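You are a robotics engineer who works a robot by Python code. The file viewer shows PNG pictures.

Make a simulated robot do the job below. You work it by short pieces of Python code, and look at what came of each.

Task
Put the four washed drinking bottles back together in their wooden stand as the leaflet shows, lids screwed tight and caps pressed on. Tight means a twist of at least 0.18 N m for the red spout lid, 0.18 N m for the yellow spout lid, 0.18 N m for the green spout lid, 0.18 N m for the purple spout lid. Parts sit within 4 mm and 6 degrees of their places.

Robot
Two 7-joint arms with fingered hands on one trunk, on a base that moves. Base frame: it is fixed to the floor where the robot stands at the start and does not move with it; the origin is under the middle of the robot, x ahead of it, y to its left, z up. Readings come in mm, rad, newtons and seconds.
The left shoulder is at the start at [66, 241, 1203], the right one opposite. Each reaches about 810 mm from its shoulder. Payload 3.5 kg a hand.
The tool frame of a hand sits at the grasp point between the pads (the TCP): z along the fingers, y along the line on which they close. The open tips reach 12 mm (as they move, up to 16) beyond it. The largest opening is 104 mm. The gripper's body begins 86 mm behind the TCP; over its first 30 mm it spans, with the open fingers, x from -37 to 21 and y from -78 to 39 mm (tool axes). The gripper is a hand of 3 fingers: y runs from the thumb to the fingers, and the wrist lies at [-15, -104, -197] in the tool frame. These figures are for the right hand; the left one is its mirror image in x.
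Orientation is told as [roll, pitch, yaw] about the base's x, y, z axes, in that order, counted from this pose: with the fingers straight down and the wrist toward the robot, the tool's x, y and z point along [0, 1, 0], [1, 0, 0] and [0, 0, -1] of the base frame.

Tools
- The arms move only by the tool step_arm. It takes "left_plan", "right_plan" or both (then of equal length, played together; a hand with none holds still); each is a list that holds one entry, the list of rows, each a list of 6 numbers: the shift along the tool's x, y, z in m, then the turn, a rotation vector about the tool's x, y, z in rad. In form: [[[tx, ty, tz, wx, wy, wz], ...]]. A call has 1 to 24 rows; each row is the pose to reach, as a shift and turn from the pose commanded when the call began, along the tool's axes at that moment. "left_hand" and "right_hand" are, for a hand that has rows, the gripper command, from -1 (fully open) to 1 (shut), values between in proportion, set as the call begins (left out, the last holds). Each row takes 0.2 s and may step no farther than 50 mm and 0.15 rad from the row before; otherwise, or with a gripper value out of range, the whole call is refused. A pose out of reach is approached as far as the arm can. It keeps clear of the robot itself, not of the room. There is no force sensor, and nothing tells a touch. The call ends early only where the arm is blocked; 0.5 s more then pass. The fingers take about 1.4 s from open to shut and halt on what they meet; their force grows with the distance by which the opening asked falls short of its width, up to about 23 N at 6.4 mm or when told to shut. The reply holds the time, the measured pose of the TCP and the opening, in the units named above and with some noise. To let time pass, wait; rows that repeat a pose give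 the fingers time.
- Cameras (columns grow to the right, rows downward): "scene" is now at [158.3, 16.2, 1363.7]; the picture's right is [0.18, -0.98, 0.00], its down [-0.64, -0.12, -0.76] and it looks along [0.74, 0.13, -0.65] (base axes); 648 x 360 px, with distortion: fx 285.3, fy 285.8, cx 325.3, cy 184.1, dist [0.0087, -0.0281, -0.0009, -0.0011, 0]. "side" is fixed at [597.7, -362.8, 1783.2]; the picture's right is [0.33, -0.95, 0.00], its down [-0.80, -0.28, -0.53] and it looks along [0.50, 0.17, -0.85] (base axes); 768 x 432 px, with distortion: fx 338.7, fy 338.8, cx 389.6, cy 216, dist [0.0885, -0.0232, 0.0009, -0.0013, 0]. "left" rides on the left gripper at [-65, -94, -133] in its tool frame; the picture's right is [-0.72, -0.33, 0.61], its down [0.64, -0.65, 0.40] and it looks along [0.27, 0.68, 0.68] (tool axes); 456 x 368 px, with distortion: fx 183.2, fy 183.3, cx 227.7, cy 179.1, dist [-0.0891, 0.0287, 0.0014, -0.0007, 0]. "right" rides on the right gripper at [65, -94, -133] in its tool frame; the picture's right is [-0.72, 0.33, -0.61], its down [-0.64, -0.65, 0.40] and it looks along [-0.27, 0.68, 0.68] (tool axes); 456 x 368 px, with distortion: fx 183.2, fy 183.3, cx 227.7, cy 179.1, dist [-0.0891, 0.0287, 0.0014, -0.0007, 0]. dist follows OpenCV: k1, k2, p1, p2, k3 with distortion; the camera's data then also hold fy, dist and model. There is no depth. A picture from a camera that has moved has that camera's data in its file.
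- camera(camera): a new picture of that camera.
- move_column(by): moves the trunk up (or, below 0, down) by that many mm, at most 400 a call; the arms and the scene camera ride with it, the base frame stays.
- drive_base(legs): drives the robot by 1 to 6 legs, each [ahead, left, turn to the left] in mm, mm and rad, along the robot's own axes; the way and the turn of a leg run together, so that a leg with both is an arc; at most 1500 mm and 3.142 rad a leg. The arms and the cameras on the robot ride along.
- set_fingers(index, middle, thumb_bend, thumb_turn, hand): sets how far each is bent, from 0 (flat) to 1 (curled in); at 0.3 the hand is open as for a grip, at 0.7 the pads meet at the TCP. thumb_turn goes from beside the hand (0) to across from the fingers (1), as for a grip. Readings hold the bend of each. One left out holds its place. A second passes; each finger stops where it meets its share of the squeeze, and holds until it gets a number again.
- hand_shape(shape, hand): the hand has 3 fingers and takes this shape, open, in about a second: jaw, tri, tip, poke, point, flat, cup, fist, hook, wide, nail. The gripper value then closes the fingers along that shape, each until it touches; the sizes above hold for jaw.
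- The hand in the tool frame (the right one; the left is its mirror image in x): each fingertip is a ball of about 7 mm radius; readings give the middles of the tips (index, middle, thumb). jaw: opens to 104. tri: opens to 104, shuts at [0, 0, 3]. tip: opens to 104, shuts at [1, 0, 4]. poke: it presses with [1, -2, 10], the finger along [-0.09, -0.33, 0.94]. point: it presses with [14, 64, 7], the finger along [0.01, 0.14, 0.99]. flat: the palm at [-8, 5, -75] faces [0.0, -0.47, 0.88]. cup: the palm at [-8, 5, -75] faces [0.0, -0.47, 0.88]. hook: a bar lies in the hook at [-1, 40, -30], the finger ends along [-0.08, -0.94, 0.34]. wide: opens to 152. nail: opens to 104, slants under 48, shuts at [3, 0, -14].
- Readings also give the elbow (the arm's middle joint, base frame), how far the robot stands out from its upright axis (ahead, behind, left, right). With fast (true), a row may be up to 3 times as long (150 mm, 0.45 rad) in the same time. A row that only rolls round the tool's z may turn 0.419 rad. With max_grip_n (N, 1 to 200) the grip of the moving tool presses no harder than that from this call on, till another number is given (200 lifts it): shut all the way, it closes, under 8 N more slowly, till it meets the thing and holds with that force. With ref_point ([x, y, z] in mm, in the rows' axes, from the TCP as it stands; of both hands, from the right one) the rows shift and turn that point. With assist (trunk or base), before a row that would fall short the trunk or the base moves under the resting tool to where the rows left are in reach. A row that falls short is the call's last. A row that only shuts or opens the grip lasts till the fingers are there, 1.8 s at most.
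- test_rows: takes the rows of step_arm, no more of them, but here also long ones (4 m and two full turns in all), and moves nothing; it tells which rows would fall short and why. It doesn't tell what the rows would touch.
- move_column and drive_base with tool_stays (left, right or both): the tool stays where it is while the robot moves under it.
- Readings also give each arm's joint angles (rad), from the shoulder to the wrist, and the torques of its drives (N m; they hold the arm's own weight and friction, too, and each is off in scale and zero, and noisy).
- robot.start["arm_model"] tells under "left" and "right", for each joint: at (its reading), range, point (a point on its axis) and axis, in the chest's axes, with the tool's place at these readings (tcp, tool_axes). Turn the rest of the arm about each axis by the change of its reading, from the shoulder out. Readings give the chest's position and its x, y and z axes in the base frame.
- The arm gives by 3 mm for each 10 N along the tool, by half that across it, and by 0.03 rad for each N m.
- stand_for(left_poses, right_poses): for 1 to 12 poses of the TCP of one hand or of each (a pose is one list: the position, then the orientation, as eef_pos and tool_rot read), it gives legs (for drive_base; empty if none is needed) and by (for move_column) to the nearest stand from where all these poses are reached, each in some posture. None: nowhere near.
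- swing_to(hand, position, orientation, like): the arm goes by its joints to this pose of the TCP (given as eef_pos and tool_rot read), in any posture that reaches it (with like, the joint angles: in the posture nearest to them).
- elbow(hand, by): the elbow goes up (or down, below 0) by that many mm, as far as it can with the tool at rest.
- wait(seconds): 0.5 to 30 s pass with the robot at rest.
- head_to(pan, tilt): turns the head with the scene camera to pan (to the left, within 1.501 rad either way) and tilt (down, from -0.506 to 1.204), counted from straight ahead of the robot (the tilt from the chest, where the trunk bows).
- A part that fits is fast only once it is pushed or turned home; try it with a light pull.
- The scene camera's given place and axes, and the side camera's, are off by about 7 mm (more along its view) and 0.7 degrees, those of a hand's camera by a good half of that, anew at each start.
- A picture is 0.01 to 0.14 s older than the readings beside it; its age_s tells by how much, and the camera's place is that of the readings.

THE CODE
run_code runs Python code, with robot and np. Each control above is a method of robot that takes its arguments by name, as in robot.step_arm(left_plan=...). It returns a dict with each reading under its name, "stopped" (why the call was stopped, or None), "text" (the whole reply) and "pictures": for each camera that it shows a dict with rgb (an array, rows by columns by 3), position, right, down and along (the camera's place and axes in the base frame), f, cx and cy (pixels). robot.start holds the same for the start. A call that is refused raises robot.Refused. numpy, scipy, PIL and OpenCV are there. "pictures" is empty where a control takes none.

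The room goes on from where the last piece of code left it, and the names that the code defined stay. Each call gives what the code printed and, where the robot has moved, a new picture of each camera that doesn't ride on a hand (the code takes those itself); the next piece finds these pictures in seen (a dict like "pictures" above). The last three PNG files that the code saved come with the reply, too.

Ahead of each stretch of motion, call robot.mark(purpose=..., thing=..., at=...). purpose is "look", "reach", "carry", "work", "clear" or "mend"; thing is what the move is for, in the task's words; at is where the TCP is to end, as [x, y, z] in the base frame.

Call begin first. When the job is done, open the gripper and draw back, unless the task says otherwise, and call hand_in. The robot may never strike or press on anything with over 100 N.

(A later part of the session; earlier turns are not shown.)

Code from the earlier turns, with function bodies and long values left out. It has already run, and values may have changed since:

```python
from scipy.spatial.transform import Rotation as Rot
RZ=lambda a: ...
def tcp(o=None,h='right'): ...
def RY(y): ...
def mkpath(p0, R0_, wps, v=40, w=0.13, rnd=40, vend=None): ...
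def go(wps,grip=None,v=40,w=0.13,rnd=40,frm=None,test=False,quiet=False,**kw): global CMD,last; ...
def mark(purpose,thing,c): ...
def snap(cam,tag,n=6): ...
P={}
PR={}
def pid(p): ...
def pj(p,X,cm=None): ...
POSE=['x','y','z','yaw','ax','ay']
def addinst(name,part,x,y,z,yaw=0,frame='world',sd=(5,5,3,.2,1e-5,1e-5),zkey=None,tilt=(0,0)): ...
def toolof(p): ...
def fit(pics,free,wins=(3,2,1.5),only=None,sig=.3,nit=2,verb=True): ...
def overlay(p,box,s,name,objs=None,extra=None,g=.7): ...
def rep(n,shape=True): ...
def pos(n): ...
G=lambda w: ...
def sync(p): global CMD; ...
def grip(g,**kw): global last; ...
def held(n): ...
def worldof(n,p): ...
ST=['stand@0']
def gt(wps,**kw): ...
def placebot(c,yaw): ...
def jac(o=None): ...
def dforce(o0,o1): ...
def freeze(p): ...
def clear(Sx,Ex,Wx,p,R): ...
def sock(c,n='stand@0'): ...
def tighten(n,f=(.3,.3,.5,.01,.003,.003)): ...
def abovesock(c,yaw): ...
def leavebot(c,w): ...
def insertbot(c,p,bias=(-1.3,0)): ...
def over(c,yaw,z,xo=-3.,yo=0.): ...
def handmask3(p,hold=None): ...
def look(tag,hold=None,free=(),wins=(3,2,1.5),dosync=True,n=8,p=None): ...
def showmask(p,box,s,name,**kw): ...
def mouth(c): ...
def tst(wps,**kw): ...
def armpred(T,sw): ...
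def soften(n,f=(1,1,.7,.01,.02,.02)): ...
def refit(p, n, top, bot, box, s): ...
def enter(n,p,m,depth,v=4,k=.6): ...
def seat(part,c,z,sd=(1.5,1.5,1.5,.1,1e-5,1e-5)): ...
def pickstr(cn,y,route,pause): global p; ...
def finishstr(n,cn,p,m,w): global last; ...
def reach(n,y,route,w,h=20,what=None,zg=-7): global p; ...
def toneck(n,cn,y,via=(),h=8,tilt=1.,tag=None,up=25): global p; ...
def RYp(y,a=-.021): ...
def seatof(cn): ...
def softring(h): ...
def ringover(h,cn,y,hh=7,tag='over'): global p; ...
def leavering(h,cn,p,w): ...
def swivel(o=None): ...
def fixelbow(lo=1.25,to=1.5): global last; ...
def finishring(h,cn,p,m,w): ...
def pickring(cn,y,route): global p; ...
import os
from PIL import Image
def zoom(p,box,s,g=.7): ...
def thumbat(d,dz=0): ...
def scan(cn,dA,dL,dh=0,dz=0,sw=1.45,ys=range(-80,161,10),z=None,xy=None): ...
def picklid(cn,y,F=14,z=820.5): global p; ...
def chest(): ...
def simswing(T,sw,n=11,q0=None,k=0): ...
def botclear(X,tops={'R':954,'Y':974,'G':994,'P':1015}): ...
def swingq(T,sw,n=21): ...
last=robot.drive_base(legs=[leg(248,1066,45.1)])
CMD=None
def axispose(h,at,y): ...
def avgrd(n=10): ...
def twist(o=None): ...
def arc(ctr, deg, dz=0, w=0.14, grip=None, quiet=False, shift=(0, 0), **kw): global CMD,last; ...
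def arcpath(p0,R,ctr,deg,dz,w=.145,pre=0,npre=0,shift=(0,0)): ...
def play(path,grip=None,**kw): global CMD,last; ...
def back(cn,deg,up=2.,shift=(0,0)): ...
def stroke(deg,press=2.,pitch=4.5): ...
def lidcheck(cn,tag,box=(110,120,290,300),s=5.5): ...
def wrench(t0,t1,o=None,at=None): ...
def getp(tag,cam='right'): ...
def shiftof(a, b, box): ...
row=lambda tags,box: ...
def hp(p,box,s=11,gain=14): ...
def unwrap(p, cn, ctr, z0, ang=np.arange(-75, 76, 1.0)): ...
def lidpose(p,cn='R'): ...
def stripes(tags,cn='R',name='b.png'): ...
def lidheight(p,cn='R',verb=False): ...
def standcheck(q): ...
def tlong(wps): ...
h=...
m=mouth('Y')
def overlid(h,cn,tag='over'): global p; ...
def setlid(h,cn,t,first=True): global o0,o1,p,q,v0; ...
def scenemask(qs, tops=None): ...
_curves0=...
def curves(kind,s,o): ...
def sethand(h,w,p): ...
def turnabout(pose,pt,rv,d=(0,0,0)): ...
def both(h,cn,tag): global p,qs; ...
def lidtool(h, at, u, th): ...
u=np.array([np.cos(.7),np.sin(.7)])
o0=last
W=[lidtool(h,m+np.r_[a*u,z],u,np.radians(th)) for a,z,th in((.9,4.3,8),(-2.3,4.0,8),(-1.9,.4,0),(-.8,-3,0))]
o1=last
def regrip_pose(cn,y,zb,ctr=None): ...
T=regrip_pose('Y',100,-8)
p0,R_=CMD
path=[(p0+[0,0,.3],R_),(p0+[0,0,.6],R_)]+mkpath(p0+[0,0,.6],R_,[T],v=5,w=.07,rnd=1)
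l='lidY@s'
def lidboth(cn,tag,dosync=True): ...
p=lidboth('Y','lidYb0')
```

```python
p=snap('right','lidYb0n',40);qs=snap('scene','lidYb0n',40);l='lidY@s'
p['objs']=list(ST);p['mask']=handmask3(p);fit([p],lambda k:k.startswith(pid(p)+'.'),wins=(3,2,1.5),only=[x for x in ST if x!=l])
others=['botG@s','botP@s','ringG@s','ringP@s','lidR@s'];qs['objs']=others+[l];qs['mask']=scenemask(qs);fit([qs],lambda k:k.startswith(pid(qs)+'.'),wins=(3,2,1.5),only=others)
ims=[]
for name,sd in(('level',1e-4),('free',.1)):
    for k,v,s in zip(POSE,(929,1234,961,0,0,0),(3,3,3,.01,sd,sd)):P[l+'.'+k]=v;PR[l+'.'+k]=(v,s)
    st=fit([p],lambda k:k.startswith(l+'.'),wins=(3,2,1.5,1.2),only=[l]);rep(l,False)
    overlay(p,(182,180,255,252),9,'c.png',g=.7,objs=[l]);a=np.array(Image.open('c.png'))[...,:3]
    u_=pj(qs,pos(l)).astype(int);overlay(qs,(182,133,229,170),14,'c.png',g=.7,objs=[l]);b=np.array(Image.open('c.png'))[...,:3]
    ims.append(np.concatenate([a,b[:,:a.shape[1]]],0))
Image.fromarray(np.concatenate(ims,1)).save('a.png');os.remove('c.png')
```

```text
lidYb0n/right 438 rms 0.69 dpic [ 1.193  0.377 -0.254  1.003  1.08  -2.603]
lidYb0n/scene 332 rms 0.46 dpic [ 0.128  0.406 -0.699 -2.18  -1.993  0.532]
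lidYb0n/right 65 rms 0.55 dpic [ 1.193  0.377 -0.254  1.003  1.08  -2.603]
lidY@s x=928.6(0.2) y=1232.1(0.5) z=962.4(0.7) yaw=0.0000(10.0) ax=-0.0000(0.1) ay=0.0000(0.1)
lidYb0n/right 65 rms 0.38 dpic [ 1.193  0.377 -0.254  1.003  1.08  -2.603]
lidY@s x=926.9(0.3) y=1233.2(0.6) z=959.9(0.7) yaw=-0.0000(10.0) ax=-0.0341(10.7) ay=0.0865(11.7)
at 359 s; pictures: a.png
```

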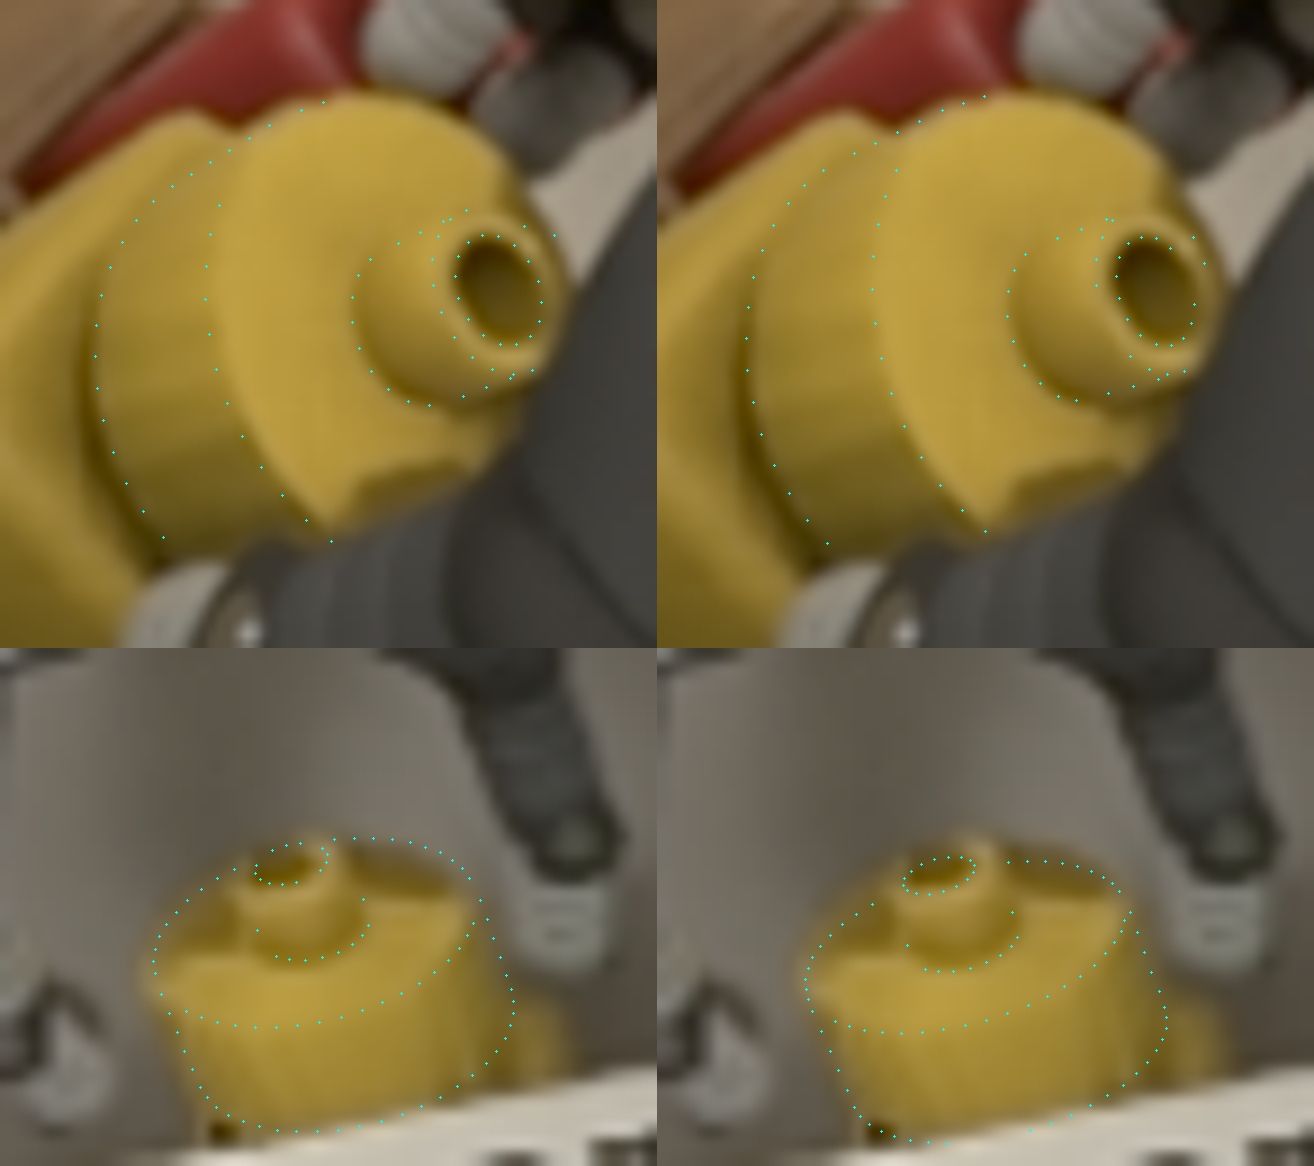

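```python
curves=_curves0
for cn,(ro,hb,H,rs) in dict(R=(22.4,20.3,33.5,7.2),Y=(24.85,20.3,33.4,8.05),G=(27.4,20.3,33.5,8.95),P=(29.95,20.2,33.4,10.0)).items():
    for k,v in zip(('ro','hb','H','rs'),(ro,hb,H,rs)):P['lid%s.%s'%(cn,k)]=v
for k,v,s in zip(POSE,(928.7,1232.6,961.8,0,0,0),(1.5,1.5,3,.01,.015,.015)):P[l+'.'+k]=v;PR[l+'.'+k]=(v,s)
for k,v in zip(POSE,(929.4,1319.7,937.3,0,0,0)):P['lidR@s.'+k]=v
P['botR@s.x'],P['botR@s.y']=929.2,1319.5
mark('work','yellow spout lid',CMD[0]);grip(1.0,max_grip_n=8);snap('right','lidYg1',16)
ctr=CMD[0]+CMD[1]@[-1.8,-1.8,0];print(ctr-mouth('Y'))
def stroke(deg,press=2.,pitch=2.2):
    play(arcpath(*CMD,ctr,-deg,-deg/360*pitch,pre=-press))
print(tst([(ctr+RZ(np.radians(-a))@(CMD[0]-ctr)+[0,0,-3],RZ(np.radians(-a))@CMD[1]) for a in np.arange(15,166,15)]))
stroke(165,press=2.5)
q=lidcheck('Y','lidYs1');stripes(['lidYg1','lidYs1'],'Y')
```

```text
grip t 360.6 w 41.2 [[5.5, 24.4, 4.1], [-10.3, 26.6, 3.9], [0.2, -32.6, 3.5]] None
[0.389 1.039 7.401]
(24, 'every row is in reach')
t 365.3 yaw -64.8 lag [ 0.1 -0.9  2.5] rot [ -2. -13.  -3.] z 975.4 tau [10.89, 0.01, 2.41, -2.04, -0.05, -0.21, 0.19] w 40.4 [[5.5, 24.4, 4.1], [-10.3, 26.6, 3.9], [0.2, -32.6, 3.5]]
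   swivel 1.99 D 558 clear {'up': 117, 'fore': 96, 'hand': 98, 'cam': 162, 'wall': 126, 'shelf': 135}
lidYs1/right 519 rms 0.65 dpic [-0.043  0.3    1.264  2.72  -2.757 -1.607]
   poor fit: {'stand@0': 0.63, 'botR@s': 0.76, 'lidY@s': 1.01}
lidY@s x=930.0(0.3) y=1234.0(1.0) z=959.9(1.5) yaw=-0.0000(10.0) ax=-0.0014(14.2) ay=-0.0025(13.0)
botY@s x=929.4(0.2) y=1234.7(0.3) z=824.5(1.0) yaw=-0.0277(8.7)
lid-mouth [ 0.581 -0.657 -9.077] in tool [-1.725 -2.28  13.119]
lidYg1 [ 927.3 1230.8  962.8] -116
lidYs1 [ 929.8 1235.4  961. ] 80
at 365 s; pictures: scene, side, a.png, b.png
```

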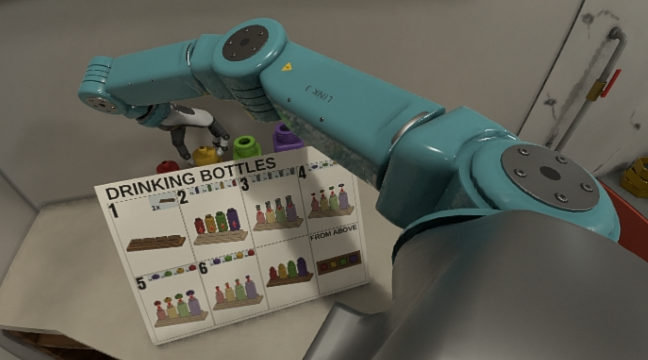

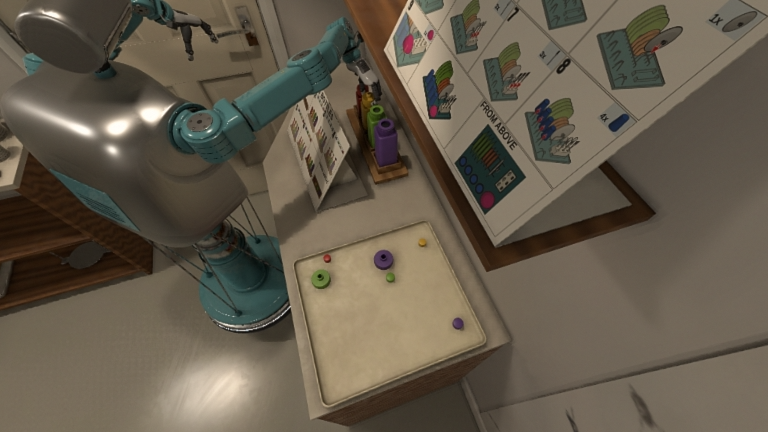

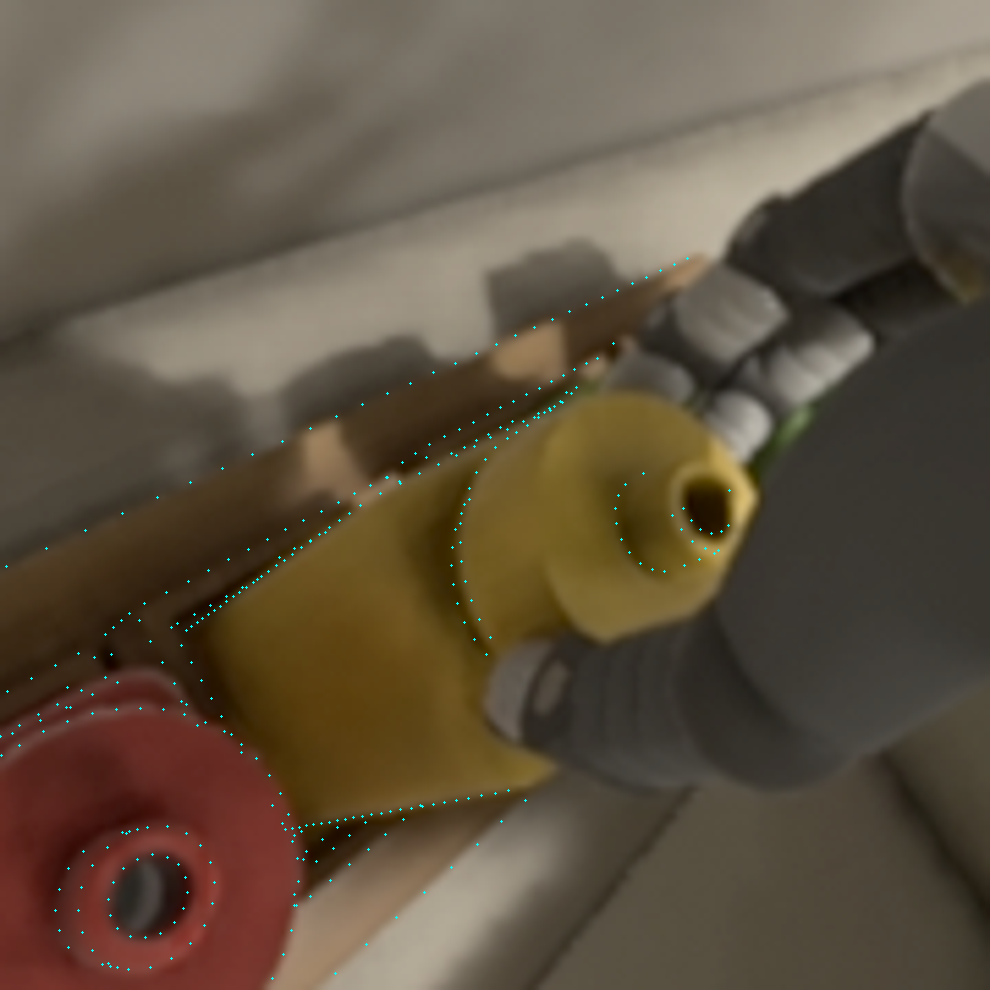

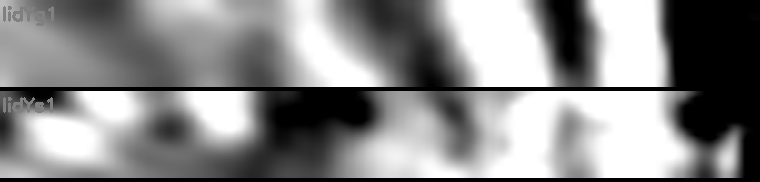

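```python
def inhand(cn,tag,n=12):
    # where the lid on the bottle lies in the tool frame, and how the bottle stands
    l='lid%s@s'%cn;q=look(tag,free=[l,'bot%s@s'%cn],wins=(5,4,3,2,1.5),dosync=False,n=n);v=toolof(q)[1].T@(pos(l)-toolof(q)[0]);print('   lid-mouth',pos(l)-mouth(cn),'in tool',v);return q,v
back('Y',165,up=2.8);q,v=inhand('Y','lidYb1');overlay(q,(160,170,270,265),8,'a.png',g=.7)
grip(1.0,max_grip_n=7);snap('right','lidYg2',16)
stroke(165,press=1.8);q,v=inhand('Y','lidYs2');overlay(q,(110,120,290,300),5.5,'c.png',g=.7);stripes(['lidYb0n','lidYb1','lidYg2','lidYs2'],'Y')
```

```text
t 370.6 yaw 100.3 lag [ 0.5 -0.1 -1. ] rot [-1. -5. -1.] z 974.7 tau [10.37, 0.38, 4.81, -0.78, 0.83, 0.19, 0.11] w 60.6 [[5.4, 38.1, 3.3], [-11.9, 37.4, 3.7], [-0.3, -38.3, 2.7]]
   swivel 1.64 D 535 clear {'up': 95, 'fore': 97, 'hand': 130, 'cam': 93, 'wall': 37, 'shelf': 140}
lidYb1/right 538 rms 0.58 dpic [-0.512  0.286  1.779  0.884  0.33   0.047]
   poor fit: {'botG@s': 0.71, 'ringG@s': 0.75}
lidY@s x=928.0(0.3) y=1232.0(0.5) z=961.9(0.8) yaw=0.0000(10.0) ax=0.0020(11.3) ay=0.0129(11.1)
botY@s x=929.0(0.2) y=1233.9(0.3) z=824.5(1.0) yaw=-0.0297(9.7)
   lid-mouth [-0.98  -1.946 -7.146] in tool [ 0.16  -3.056 12.147]
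   grip t 372.0 w 43.9 [[5.7, 28.5, 3.9], [-10.6, 27.8, 4.2], [0.0, -31.2, 3.1]] None
t 376.8 yaw -64.7 lag [0.5 0.4 0.5] rot [ 3. -4. -2.] z 973.4 tau [12.32, -0.41, 2.45, -2.84, -0.51, -0.38, 0.17] w 43.7 [[5.7, 27.3, 4.1], [-10.7, 27.3, 3.0], [0.1, -32.0, 2.8]]
   swivel 2.01 D 559 clear {'up': 118, 'fore': 96, 'hand': 99, 'cam': 163, 'wall': 124, 'shelf': 134}
lidYs2/right 503 rms 0.62 dpic [ 0.338  0.548  0.51   3.534 -2.077 -1.458]
   poor fit: {'stand@0': 0.68, 'botR@s': 0.73}
lidY@s x=930.7(0.3) y=1234.8(0.6) z=958.9(1.0) yaw=-0.0000(10.0) ax=0.0039(12.6) ay=0.0125(10.7)
botY@s x=930.6(0.2) y=1234.6(0.3) z=824.5(1.0) yaw=-0.0031(9.1)
   lid-mouth [  0.065   0.231 -10.067] in tool [-0.417 -1.679 12.481]
lidYb0n [ 927.9 1231.7  963.5] -116
lidYb1 [ 928.1 1232.   961.8] -115
lidYg2 [ 927.7 1231.7  964. ] -115
lidYs2 [ 930.8 1234.8  959. ] 81
at 377 s; pictures: scene, side, a.png, c.png, b.png
```

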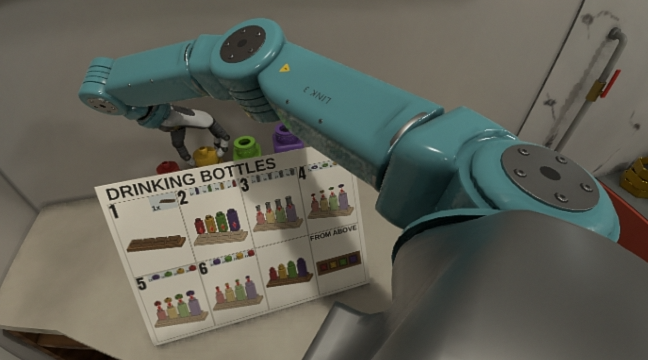

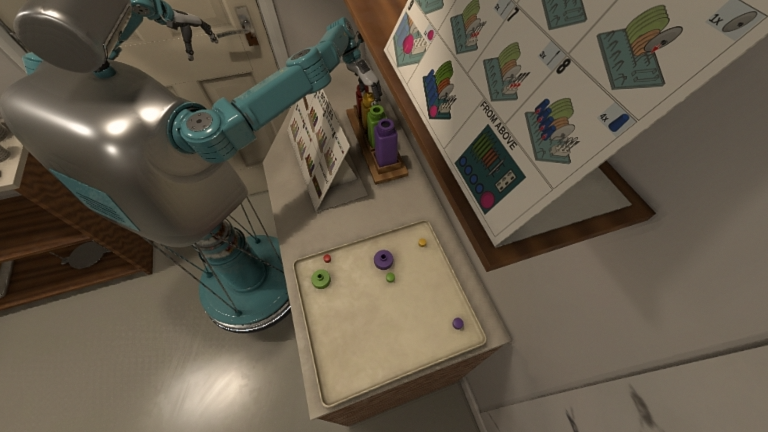

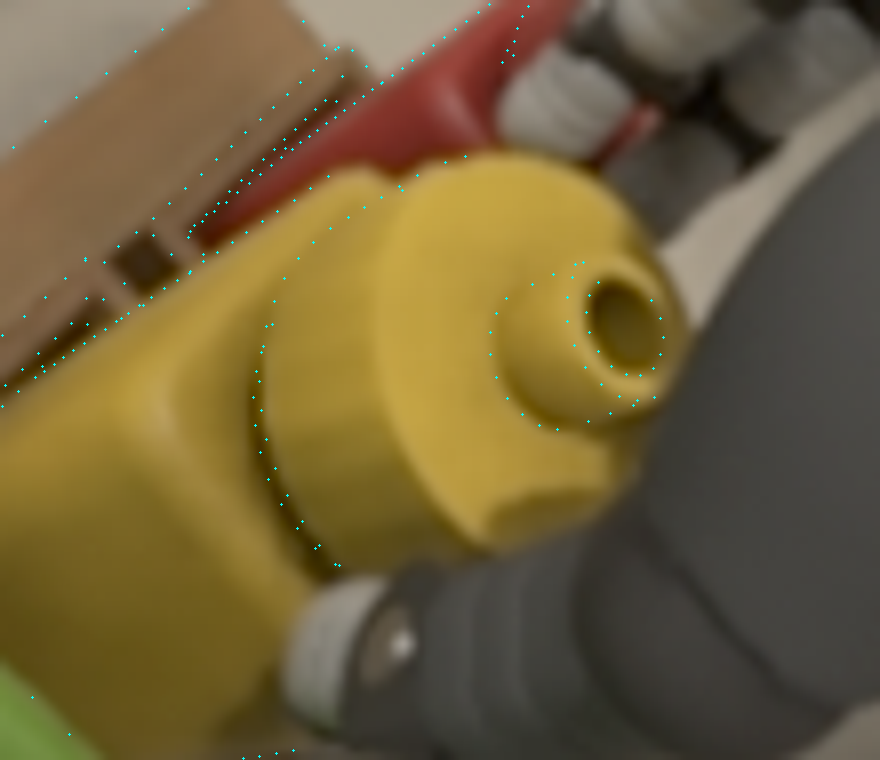

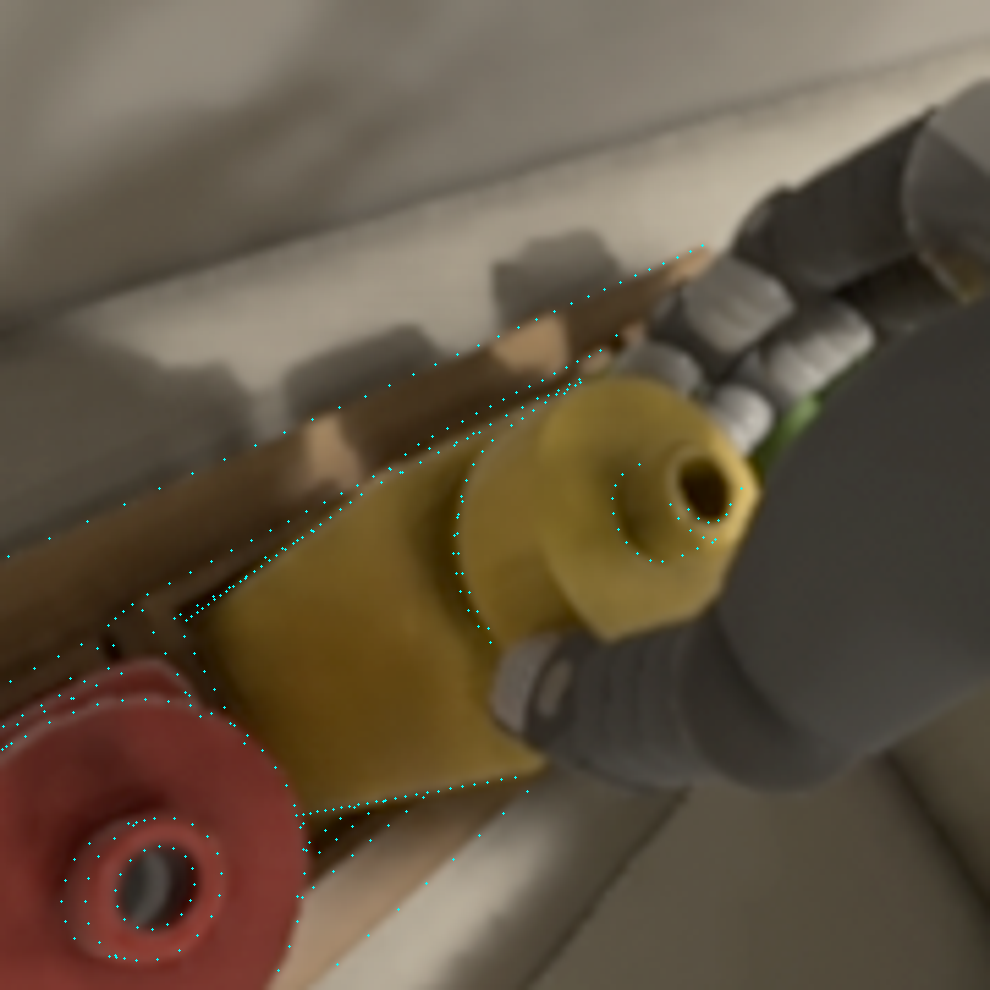

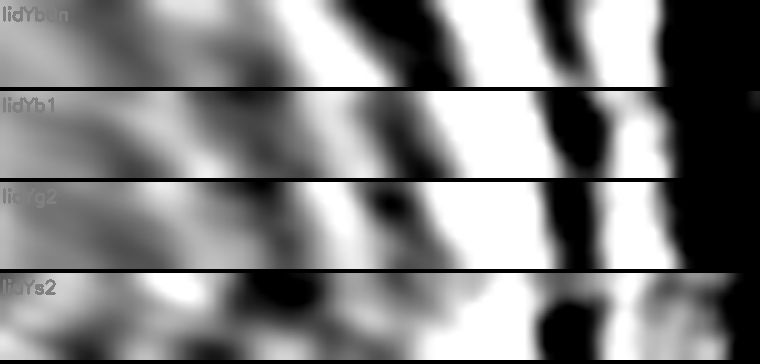

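```python
back('Y',165,up=2.8);q,v=inhand('Y','lidYb2',n=24)
a=getp('lidYb0n')
for tg in('lidYb1','lidYb2'):
    b=getp(tg);s1=shiftof(a,b,(168,215,186,236));s2=shiftof(a,b,(228,202,245,222));print(tg,'shoulder',s1.round(2),'spout',s2.round(2),'diff',(s2-s1).round(2),'cam',(toolof(b)[0]-toolof(a)[0]).round(1))
Image.fromarray(np.concatenate([zoom(getp(t_),(165,180,255,255),5,.6) for t_ in('lidYb0n','lidYb1','lidYb2')],1)).save('a.png')
```

```text
t 382.2 yaw 100.2 lag [-0.8 -0.4  1.8] rot [ 1. -1. -3.] z 977.5 tau [10.52, 0.04, 4.26, -1.36, 0.61, 0.09, 0.18] w 59.4 [[5.9, 37.2, 4.2], [-10.7, 37.5, 4.4], [-0.6, -38.8, 3.0]]
   swivel 1.66 D 534 clear {'up': 96, 'fore': 99, 'hand': 129, 'cam': 93, 'wall': 36, 'shelf': 138}
lidYb2/right 540 rms 0.58 dpic [-0.541  0.808 -0.987  1.029  0.723  0.698]
   poor fit: {'botG@s': 0.69, 'ringG@s': 0.7}
lidY@s x=928.1(0.3) y=1232.2(0.5) z=960.1(0.6) yaw=0.0000(10.0) ax=0.0083(8.8) ay=0.0111(9.9)
botY@s x=928.9(0.2) y=1233.6(0.3) z=824.5(1.0) yaw=-0.0179(9.7)
   lid-mouth [-0.828 -1.318 -8.93 ] in tool [-0.489 -2.689 15.026]
lidYb1 shoulder [ 1.39 -3.06] spout [ 0.73 -1.38] diff [-0.66  1.68] cam [ 1.2  0.3 -3.2]
lidYb2 shoulder [ 1.1  -2.07] spout [-1.   -0.44] diff [-2.1   1.63] cam [ 0.7  0.  -2.1]
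at 382 s; pictures: scene, side, a.png
```

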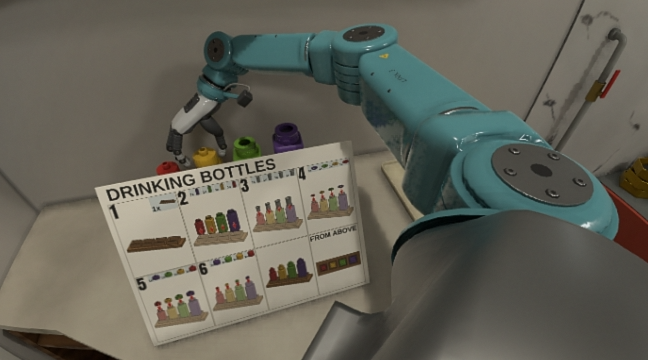

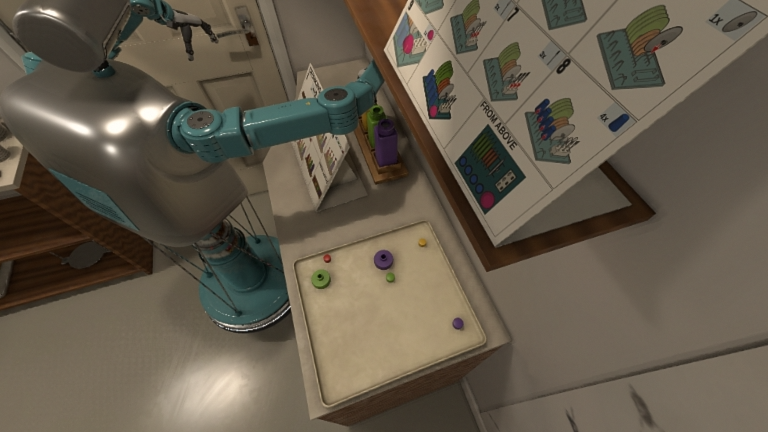

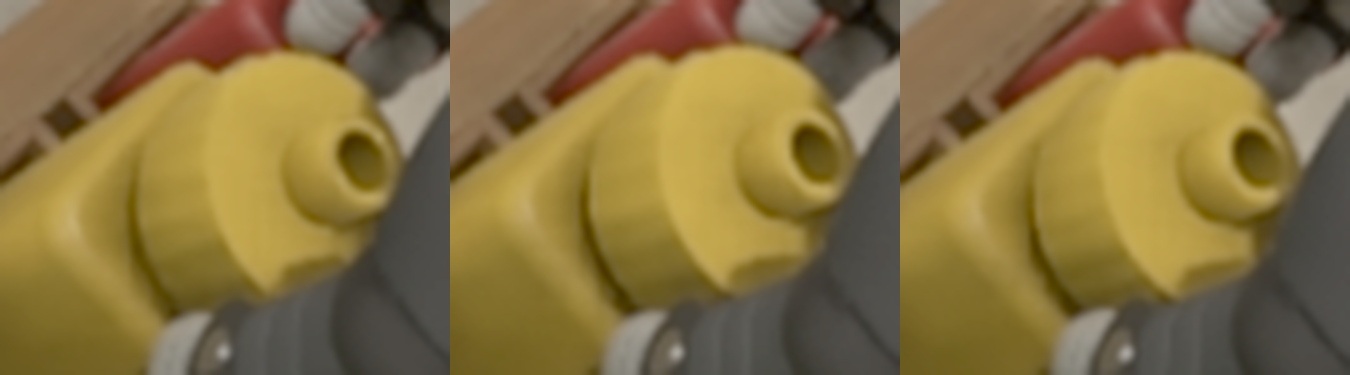

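```python
def istight(v,v0):
    rl=Rot.from_matrix(tcp()[1]@CMD[1].T).as_rotvec()[2]
    return last['right_joint torques'][6]>.3 or abs(v[0]-v0[0])>3 or rl>.009
grip(1.0,max_grip_n=7);q,v0=inhand('Y','lidYg3',16)
stroke(98,press=1.5,pitch=3.5);q,v=inhand('Y','lidYs3a',16);tags=['lidYg3','lidYs3a']
if not istight(v,v0):
    stroke(67,press=0,pitch=3.5);q,v=inhand('Y','lidYs3',16);tags.append('lidYs3')
overlay(q,(110,120,290,300),5.5,'a.png',g=.7);stripes(tags,'Y');print(istight(v,v0))
```

```text
grip t 383.7 w 43.6 [[5.5, 27.3, 3.5], [-10.9, 28.7, 4.0], [-0.6, -31.1, 3.2]] None
lidYg3/right 539 rms 0.59 dpic [-0.443  0.687 -0.973  0.399  0.393  1.427]
   poor fit: {'stand@0': 0.62, 'botG@s': 0.67, 'ringG@s': 0.7, 'lidR@s': 0.74}
lidY@s x=928.2(0.3) y=1232.5(0.5) z=960.9(0.7) yaw=0.0000(10.0) ax=0.0070(9.8) ay=0.0095(10.5)
botY@s x=928.4(0.2) y=1233.1(0.3) z=824.5(1.0) yaw=-0.0561(10.8)
   lid-mouth [-0.18  -0.603 -8.116] in tool [-0.469 -2.441 14.152]
t 386.9 yaw 2.0 lag [0.9 0.  1.7] rot [ 4. -8. -6.] z 974.9 tau [8.7, -1.93, 3.83, -2.77, -0.33, -0.38, 0.11] w 42.2 [[5.5, 27.3, 3.5], [-10.9, 28.7, 4.0], [1.2, -31.5, 2.8]]
   swivel 1.93 D 456 clear {'up': 145, 'fore': 82, 'hand': 72, 'cam': 53, 'wall': 172, 'shelf': 94}
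lidYs3a/right 937 rms 0.50 dpic [-0.853  0.305  1.164  0.596 -0.986 -0.998]
lidY@s x=929.1(0.6) y=1235.2(0.3) z=959.3(1.0) yaw=-0.0000(10.0) ax=-0.0084(11.3) ay=0.0065(11.5)
botY@s x=929.1(0.2) y=1234.3(0.3) z=824.5(1.0) yaw=-0.0114(16.0)
   lid-mouth [ 0.07   0.906 -9.758] in tool [-1.026 -2.276 14.496]
t 389.1 yaw -64.9 lag [-0.2  0.6  1.7] rot [-1. -9. -5.] z 974.3 tau [11.02, -0.3, 2.39, -2.71, -0.2, -0.45, 0.06] w 42.9 [[5.5, 27.3, 3.5], [-10.9, 28.7, 4.0], [0.4, -31.0, 2.9]]
   swivel 1.97 D 558 clear {'up': 115, 'fore': 94, 'hand': 98, 'cam': 162, 'wall': 126, 'shelf': 137}
lidYs3/right 523 rms 0.60 dpic [-0.41   0.01   0.968  2.494 -2.585 -0.205]
   poor fit: {'stand@0': 0.64, 'botR@s': 0.73}
lidY@s x=929.3(0.3) y=1235.0(0.6) z=958.1(1.0) yaw=0.0000(10.0) ax=-0.0011(12.8) ay=0.0029(10.8)
botY@s x=929.6(0.2) y=1234.6(0.2) z=824.5(1.0) yaw=-0.0253(8.9)
   lid-mouth [ -0.279   0.404 -10.962] in tool [-1.242 -2.208 14.427]
lidYg3 [ 928.2 1232.5  960.9] -115
lidYs3a [ 929.1 1235.2  959.3] 147
lidYs3 [ 929.2 1235.2  958.4] 81
False
at 389 s; pictures: scene, side, a.png, b.png
```

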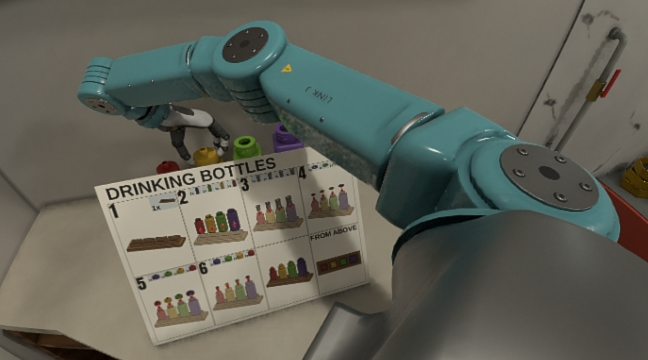

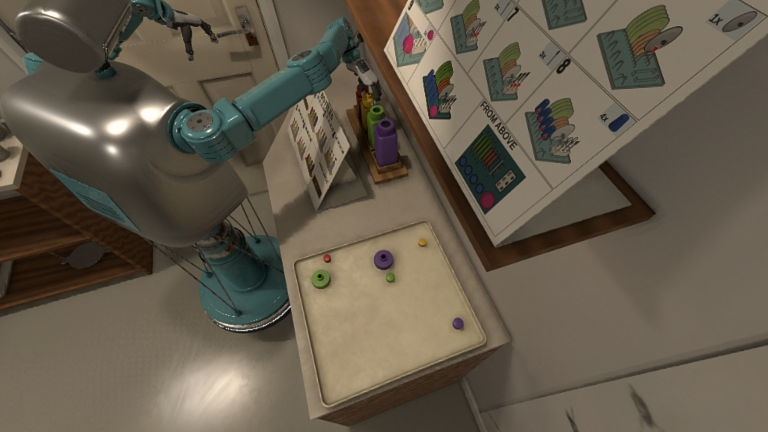

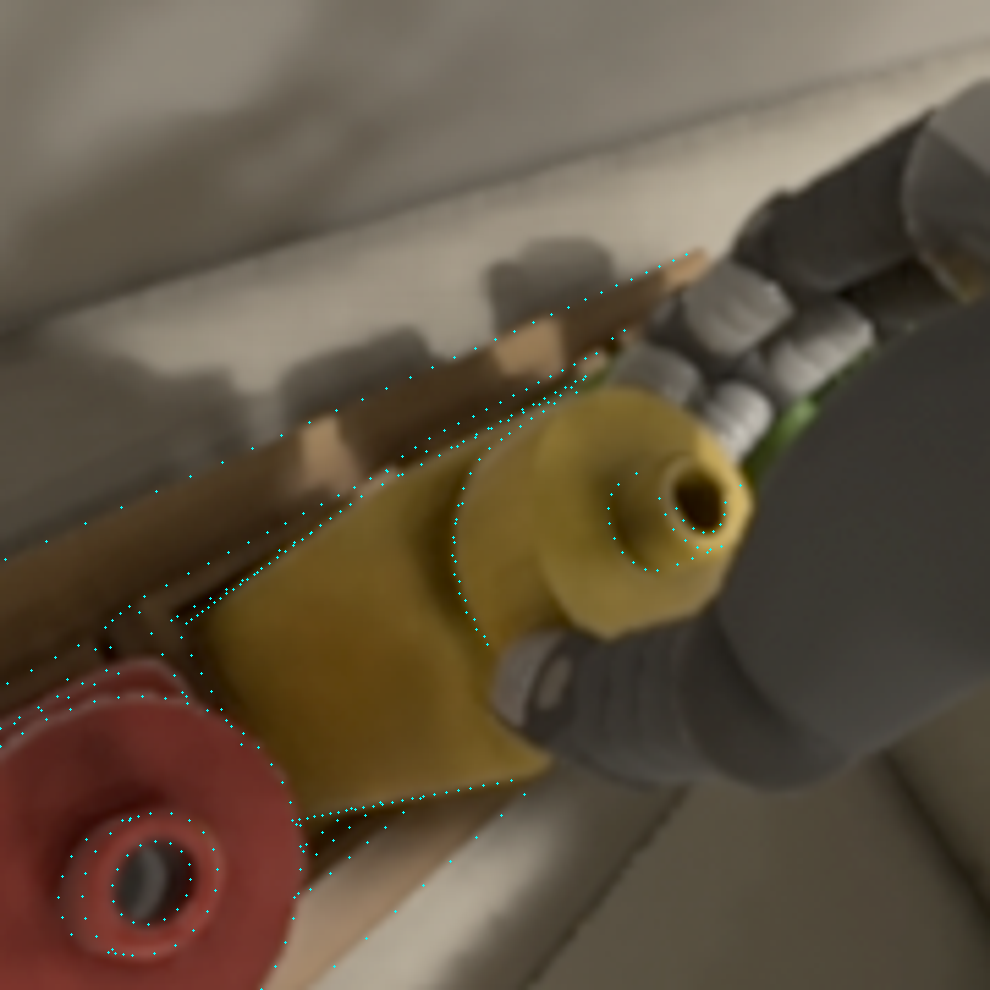

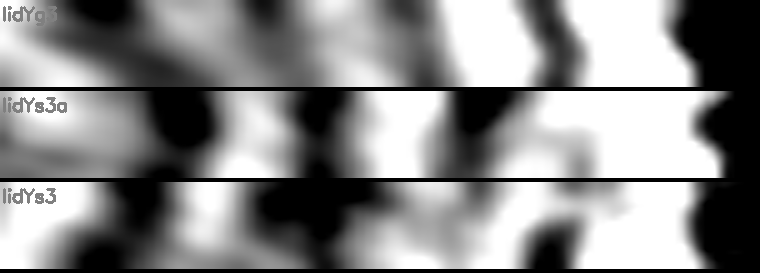

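```python
def twistnow(o0):
    w=wrench(o0['right_joint torques'],last['right_joint torques'])[0];rl=Rot.from_matrix(tcp()[1]@CMD[1].T).as_rotvec()[2]*1000
    t7=(last['right_joint torques'][6]-.15)/.79;print('   twist: wrench %.2f  joint7 %.2f  give %.0f mrad  thumb x %.1f'%(-w[5],t7,rl,last['right_fingertips'][2][0]),'F',w[:3].round(1));return -w[5],t7,rl
def finaltwist(cn,first,room,step=14):
    global tot
    grip(1.0,max_grip_n=200);o0=last;stroke(first,press=1,pitch=3);tot=first;a=twistnow(o0)
    while tot+step<=room:
        if a[1]>.15 or a[2]>8 or abs(last['right_fingertips'][2][0])>3:break
        o0=last;stroke(step,press=0,pitch=3);tot+=step;a=twistnow(o0)
    return o0
back('Y',150,up=2.5);q,v=inhand('Y','lidYb3');s0=snap('side','lidYb3',8)
o0=finaltwist('Y',42,150);print('turned',tot)
q,v=inhand('Y','lidYs4');overlay(q,(110,120,290,300),5.5,'a.png',g=.7);standcheck(q)
```

```text
t 394.1 yaw 85.2 lag [-0.3 -0.4 -0.4] rot [ 2.  1. -3.] z 974.7 tau [9.94, -0.3, 4.89, -1.27, 0.4, 0.29, 0.22] w 60.1 [[6.2, 36.9, 3.9], [-10.9, 37.6, 4.4], [0.4, -37.6, 3.3]]
   swivel 1.71 D 508 clear {'up': 110, 'fore': 104, 'hand': 125, 'cam': 70, 'wall': 64, 'shelf': 130}
lidYb3/right 630 rms 0.54 dpic [-0.749  0.496  0.676  1.585  1.361 -0.325]
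   poor fit: {'botG@s': 0.78, 'ringG@s': 0.73}
lidY@s x=927.7(0.3) y=1232.6(0.4) z=959.5(0.6) yaw=0.0000(10.0) ax=0.0062(8.9) ay=0.0043(10.2)
botY@s x=928.4(0.3) y=1233.6(0.2) z=824.5(1.0) yaw=-0.0686(19.0)
   lid-mouth [-0.68  -0.998 -9.512] in tool [-0.298 -2.737 16.015]
   grip t 395.6 w 39.9 [[5.4, 27.2, 4.2], [-12.0, 26.7, 4.5], [-0.3, -30.1, 3.1]] None
t 397.5 yaw 43.1 lag [0.3 1.1 1. ] rot [ 1. -8. -5.] z 974.7 tau [8.83, -1.84, 4.55, -2.0, -0.16, 0.1, 0.2] w 39.4 [[7.1, 27.4, 4.5], [-11.4, 27.1, 4.5], [-0.3, -30.1, 3.1]]
   swivel 1.85 D 452 clear {'up': 140, 'fore': 101, 'hand': 93, 'cam': 38, 'wall': 136, 'shelf': 102}
   twist: wrench 0.25  joint7 0.06  give -5 mrad  thumb x -0.3 F [ 3.4  3.3 -4.6]
t 398.6 yaw 29.1 lag [-1.  -0.3  1.7] rot [-2. -6. -5.] z 975.3 tau [8.45, -2.2, 4.62, -2.05, -0.35, -0.04, 0.16] w 39.4 [[7.1, 27.4, 4.5], [-11.4, 27.1, 4.5], [-0.3, -30.1, 3.1]]
   swivel 1.86 D 447 clear {'up': 140, 'fore': 92, 'hand': 83, 'cam': 38, 'wall': 152, 'shelf': 100}
   twist: wrench 0.05  joint7 0.01  give -5 mrad  thumb x -0.3 F [ 0.4  0.2 -0.3]
t 399.6 yaw 15.5 lag [-1.3  0.   1.8] rot [ 4. -2.  2.] z 975.3 tau [8.77, -1.46, 4.11, -2.67, -0.36, -0.35, 0.23] w 38.9 [[7.1, 27.4, 4.5], [-11.4, 27.1, 4.5], [-1.0, -29.9, 3.3]]
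   swivel 1.88 D 448 clear {'up': 139, 'fore': 85, 'hand': 76, 'cam': 43, 'wall': 164, 'shelf': 99}
   twist: wrench 0.12  joint7 0.10  give 2 mrad  thumb x -1.0 F [ 0.6 -1.2  0.3]
t 400.8 yaw 1.8 lag [-1.6 -0.7  1.2] rot [-1.  1.  7.] z 974.6 tau [8.95, -0.29, 3.27, -3.6, -0.29, -0.86, 0.31] w 38.1 [[7.1, 27.4, 4.5], [-11.4, 27.1, 4.5], [-2.6, -29.6, 3.4]]
   swivel 1.92 D 456 clear {'up': 142, 'fore': 81, 'hand': 71, 'cam': 52, 'wall': 172, 'shelf': 97}
   twist: wrench 0.16  joint7 0.20  give 7 mrad  thumb x -2.6 F [ 0.8 -2.   0.2]
turned 84
lidYs4/right 949 rms 0.50 dpic [-0.557 -1.402  1.389  0.395 -0.862 -0.077]
lidY@s x=928.3(0.6) y=1235.1(0.3) z=958.1(0.9) yaw=-0.0000(10.0) ax=-0.0062(11.6) ay=0.0043(11.6)
botY@s x=928.7(0.2) y=1234.3(0.2) z=824.5(1.0) yaw=-0.0094(15.0)
   lid-mouth [ -0.359   0.791 -10.916] in tool [-0.858 -2.227 15.144]
   stand shift [0.3 0.6 0. ] yaw -0.0020 (378, np.float64(0.4270201594258245))
at 401 s; pictures: scene, side, a.png
```

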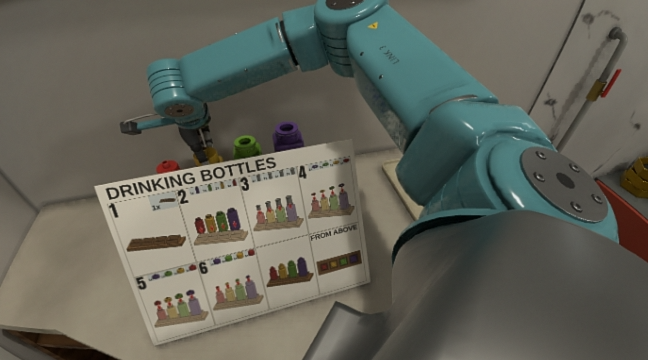

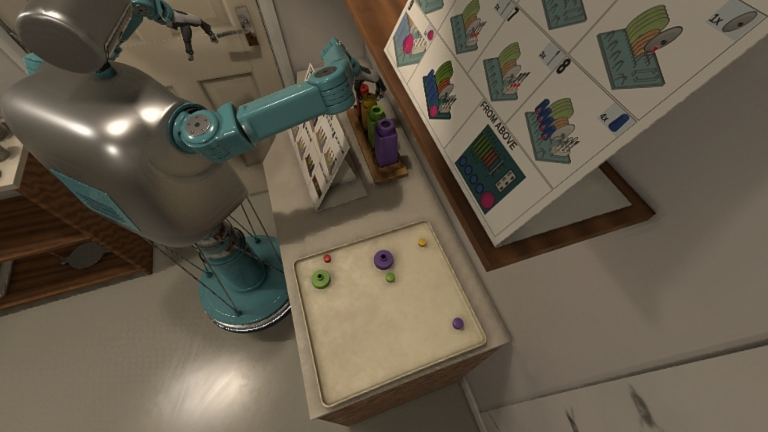

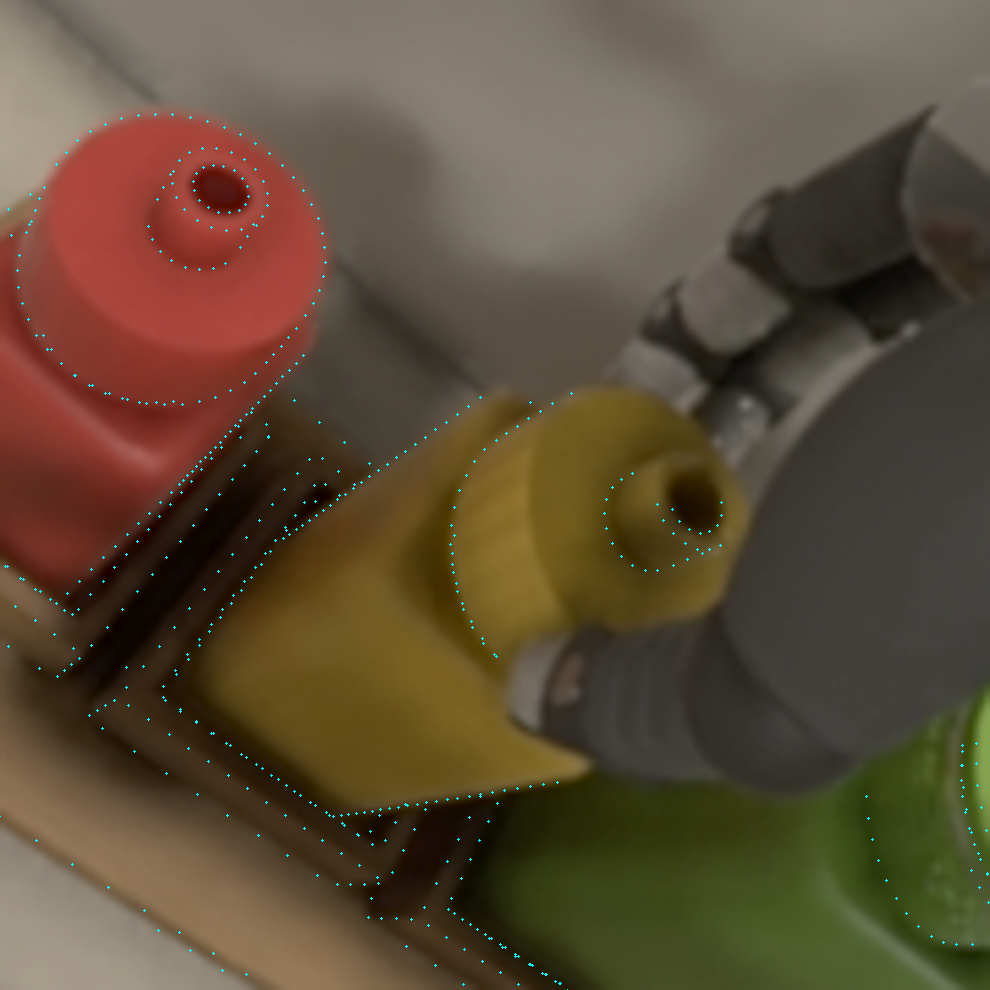

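```python
o0=last;stroke(13,press=0,pitch=2);twistnow(o0)
q,v=inhand('Y','lidYs5');overlay(q,(110,120,290,300),5.5,'a.png',g=.7);standcheck(q)
```

```text
t 401.8 yaw -10.6 lag [-1.9 -0.7  1.2] rot [-0. -2. 18.] z 974.5 tau [9.8, -0.46, 4.11, -3.61, -0.51, -0.58, 0.69] w 37.6 [[6.9, 25.5, 3.8], [-10.0, 27.1, 3.8], [-3.8, -29.3, 3.9]]
   swivel 1.93 D 469 clear {'up': 139, 'fore': 80, 'hand': 70, 'cam': 65, 'wall': 174, 'shelf': 100}
   twist: wrench 0.32  joint7 0.68  give 18 mrad  thumb x -3.8 F [0.6 2.1 0.8]
lidYs5/right 859 rms 0.50 dpic [-0.956  0.196  1.28  -0.165  0.142 -1.193]
lidY@s x=928.6(0.5) y=1236.1(0.3) z=958.8(0.8) yaw=-0.0000(10.0) ax=-0.0125(10.7) ay=0.0004(10.0)
botY@s x=929.2(0.2) y=1233.9(0.3) z=824.5(1.0) yaw=-0.0141(19.9)
   lid-mouth [ -0.596   2.189 -10.217] in tool [-0.135 -2.328 14.311]
   stand shift [-0.1  0.3  0. ] yaw -0.0028 (359, np.float64(0.5157012525044817))
at 402 s; pictures: scene, side, a.png
```

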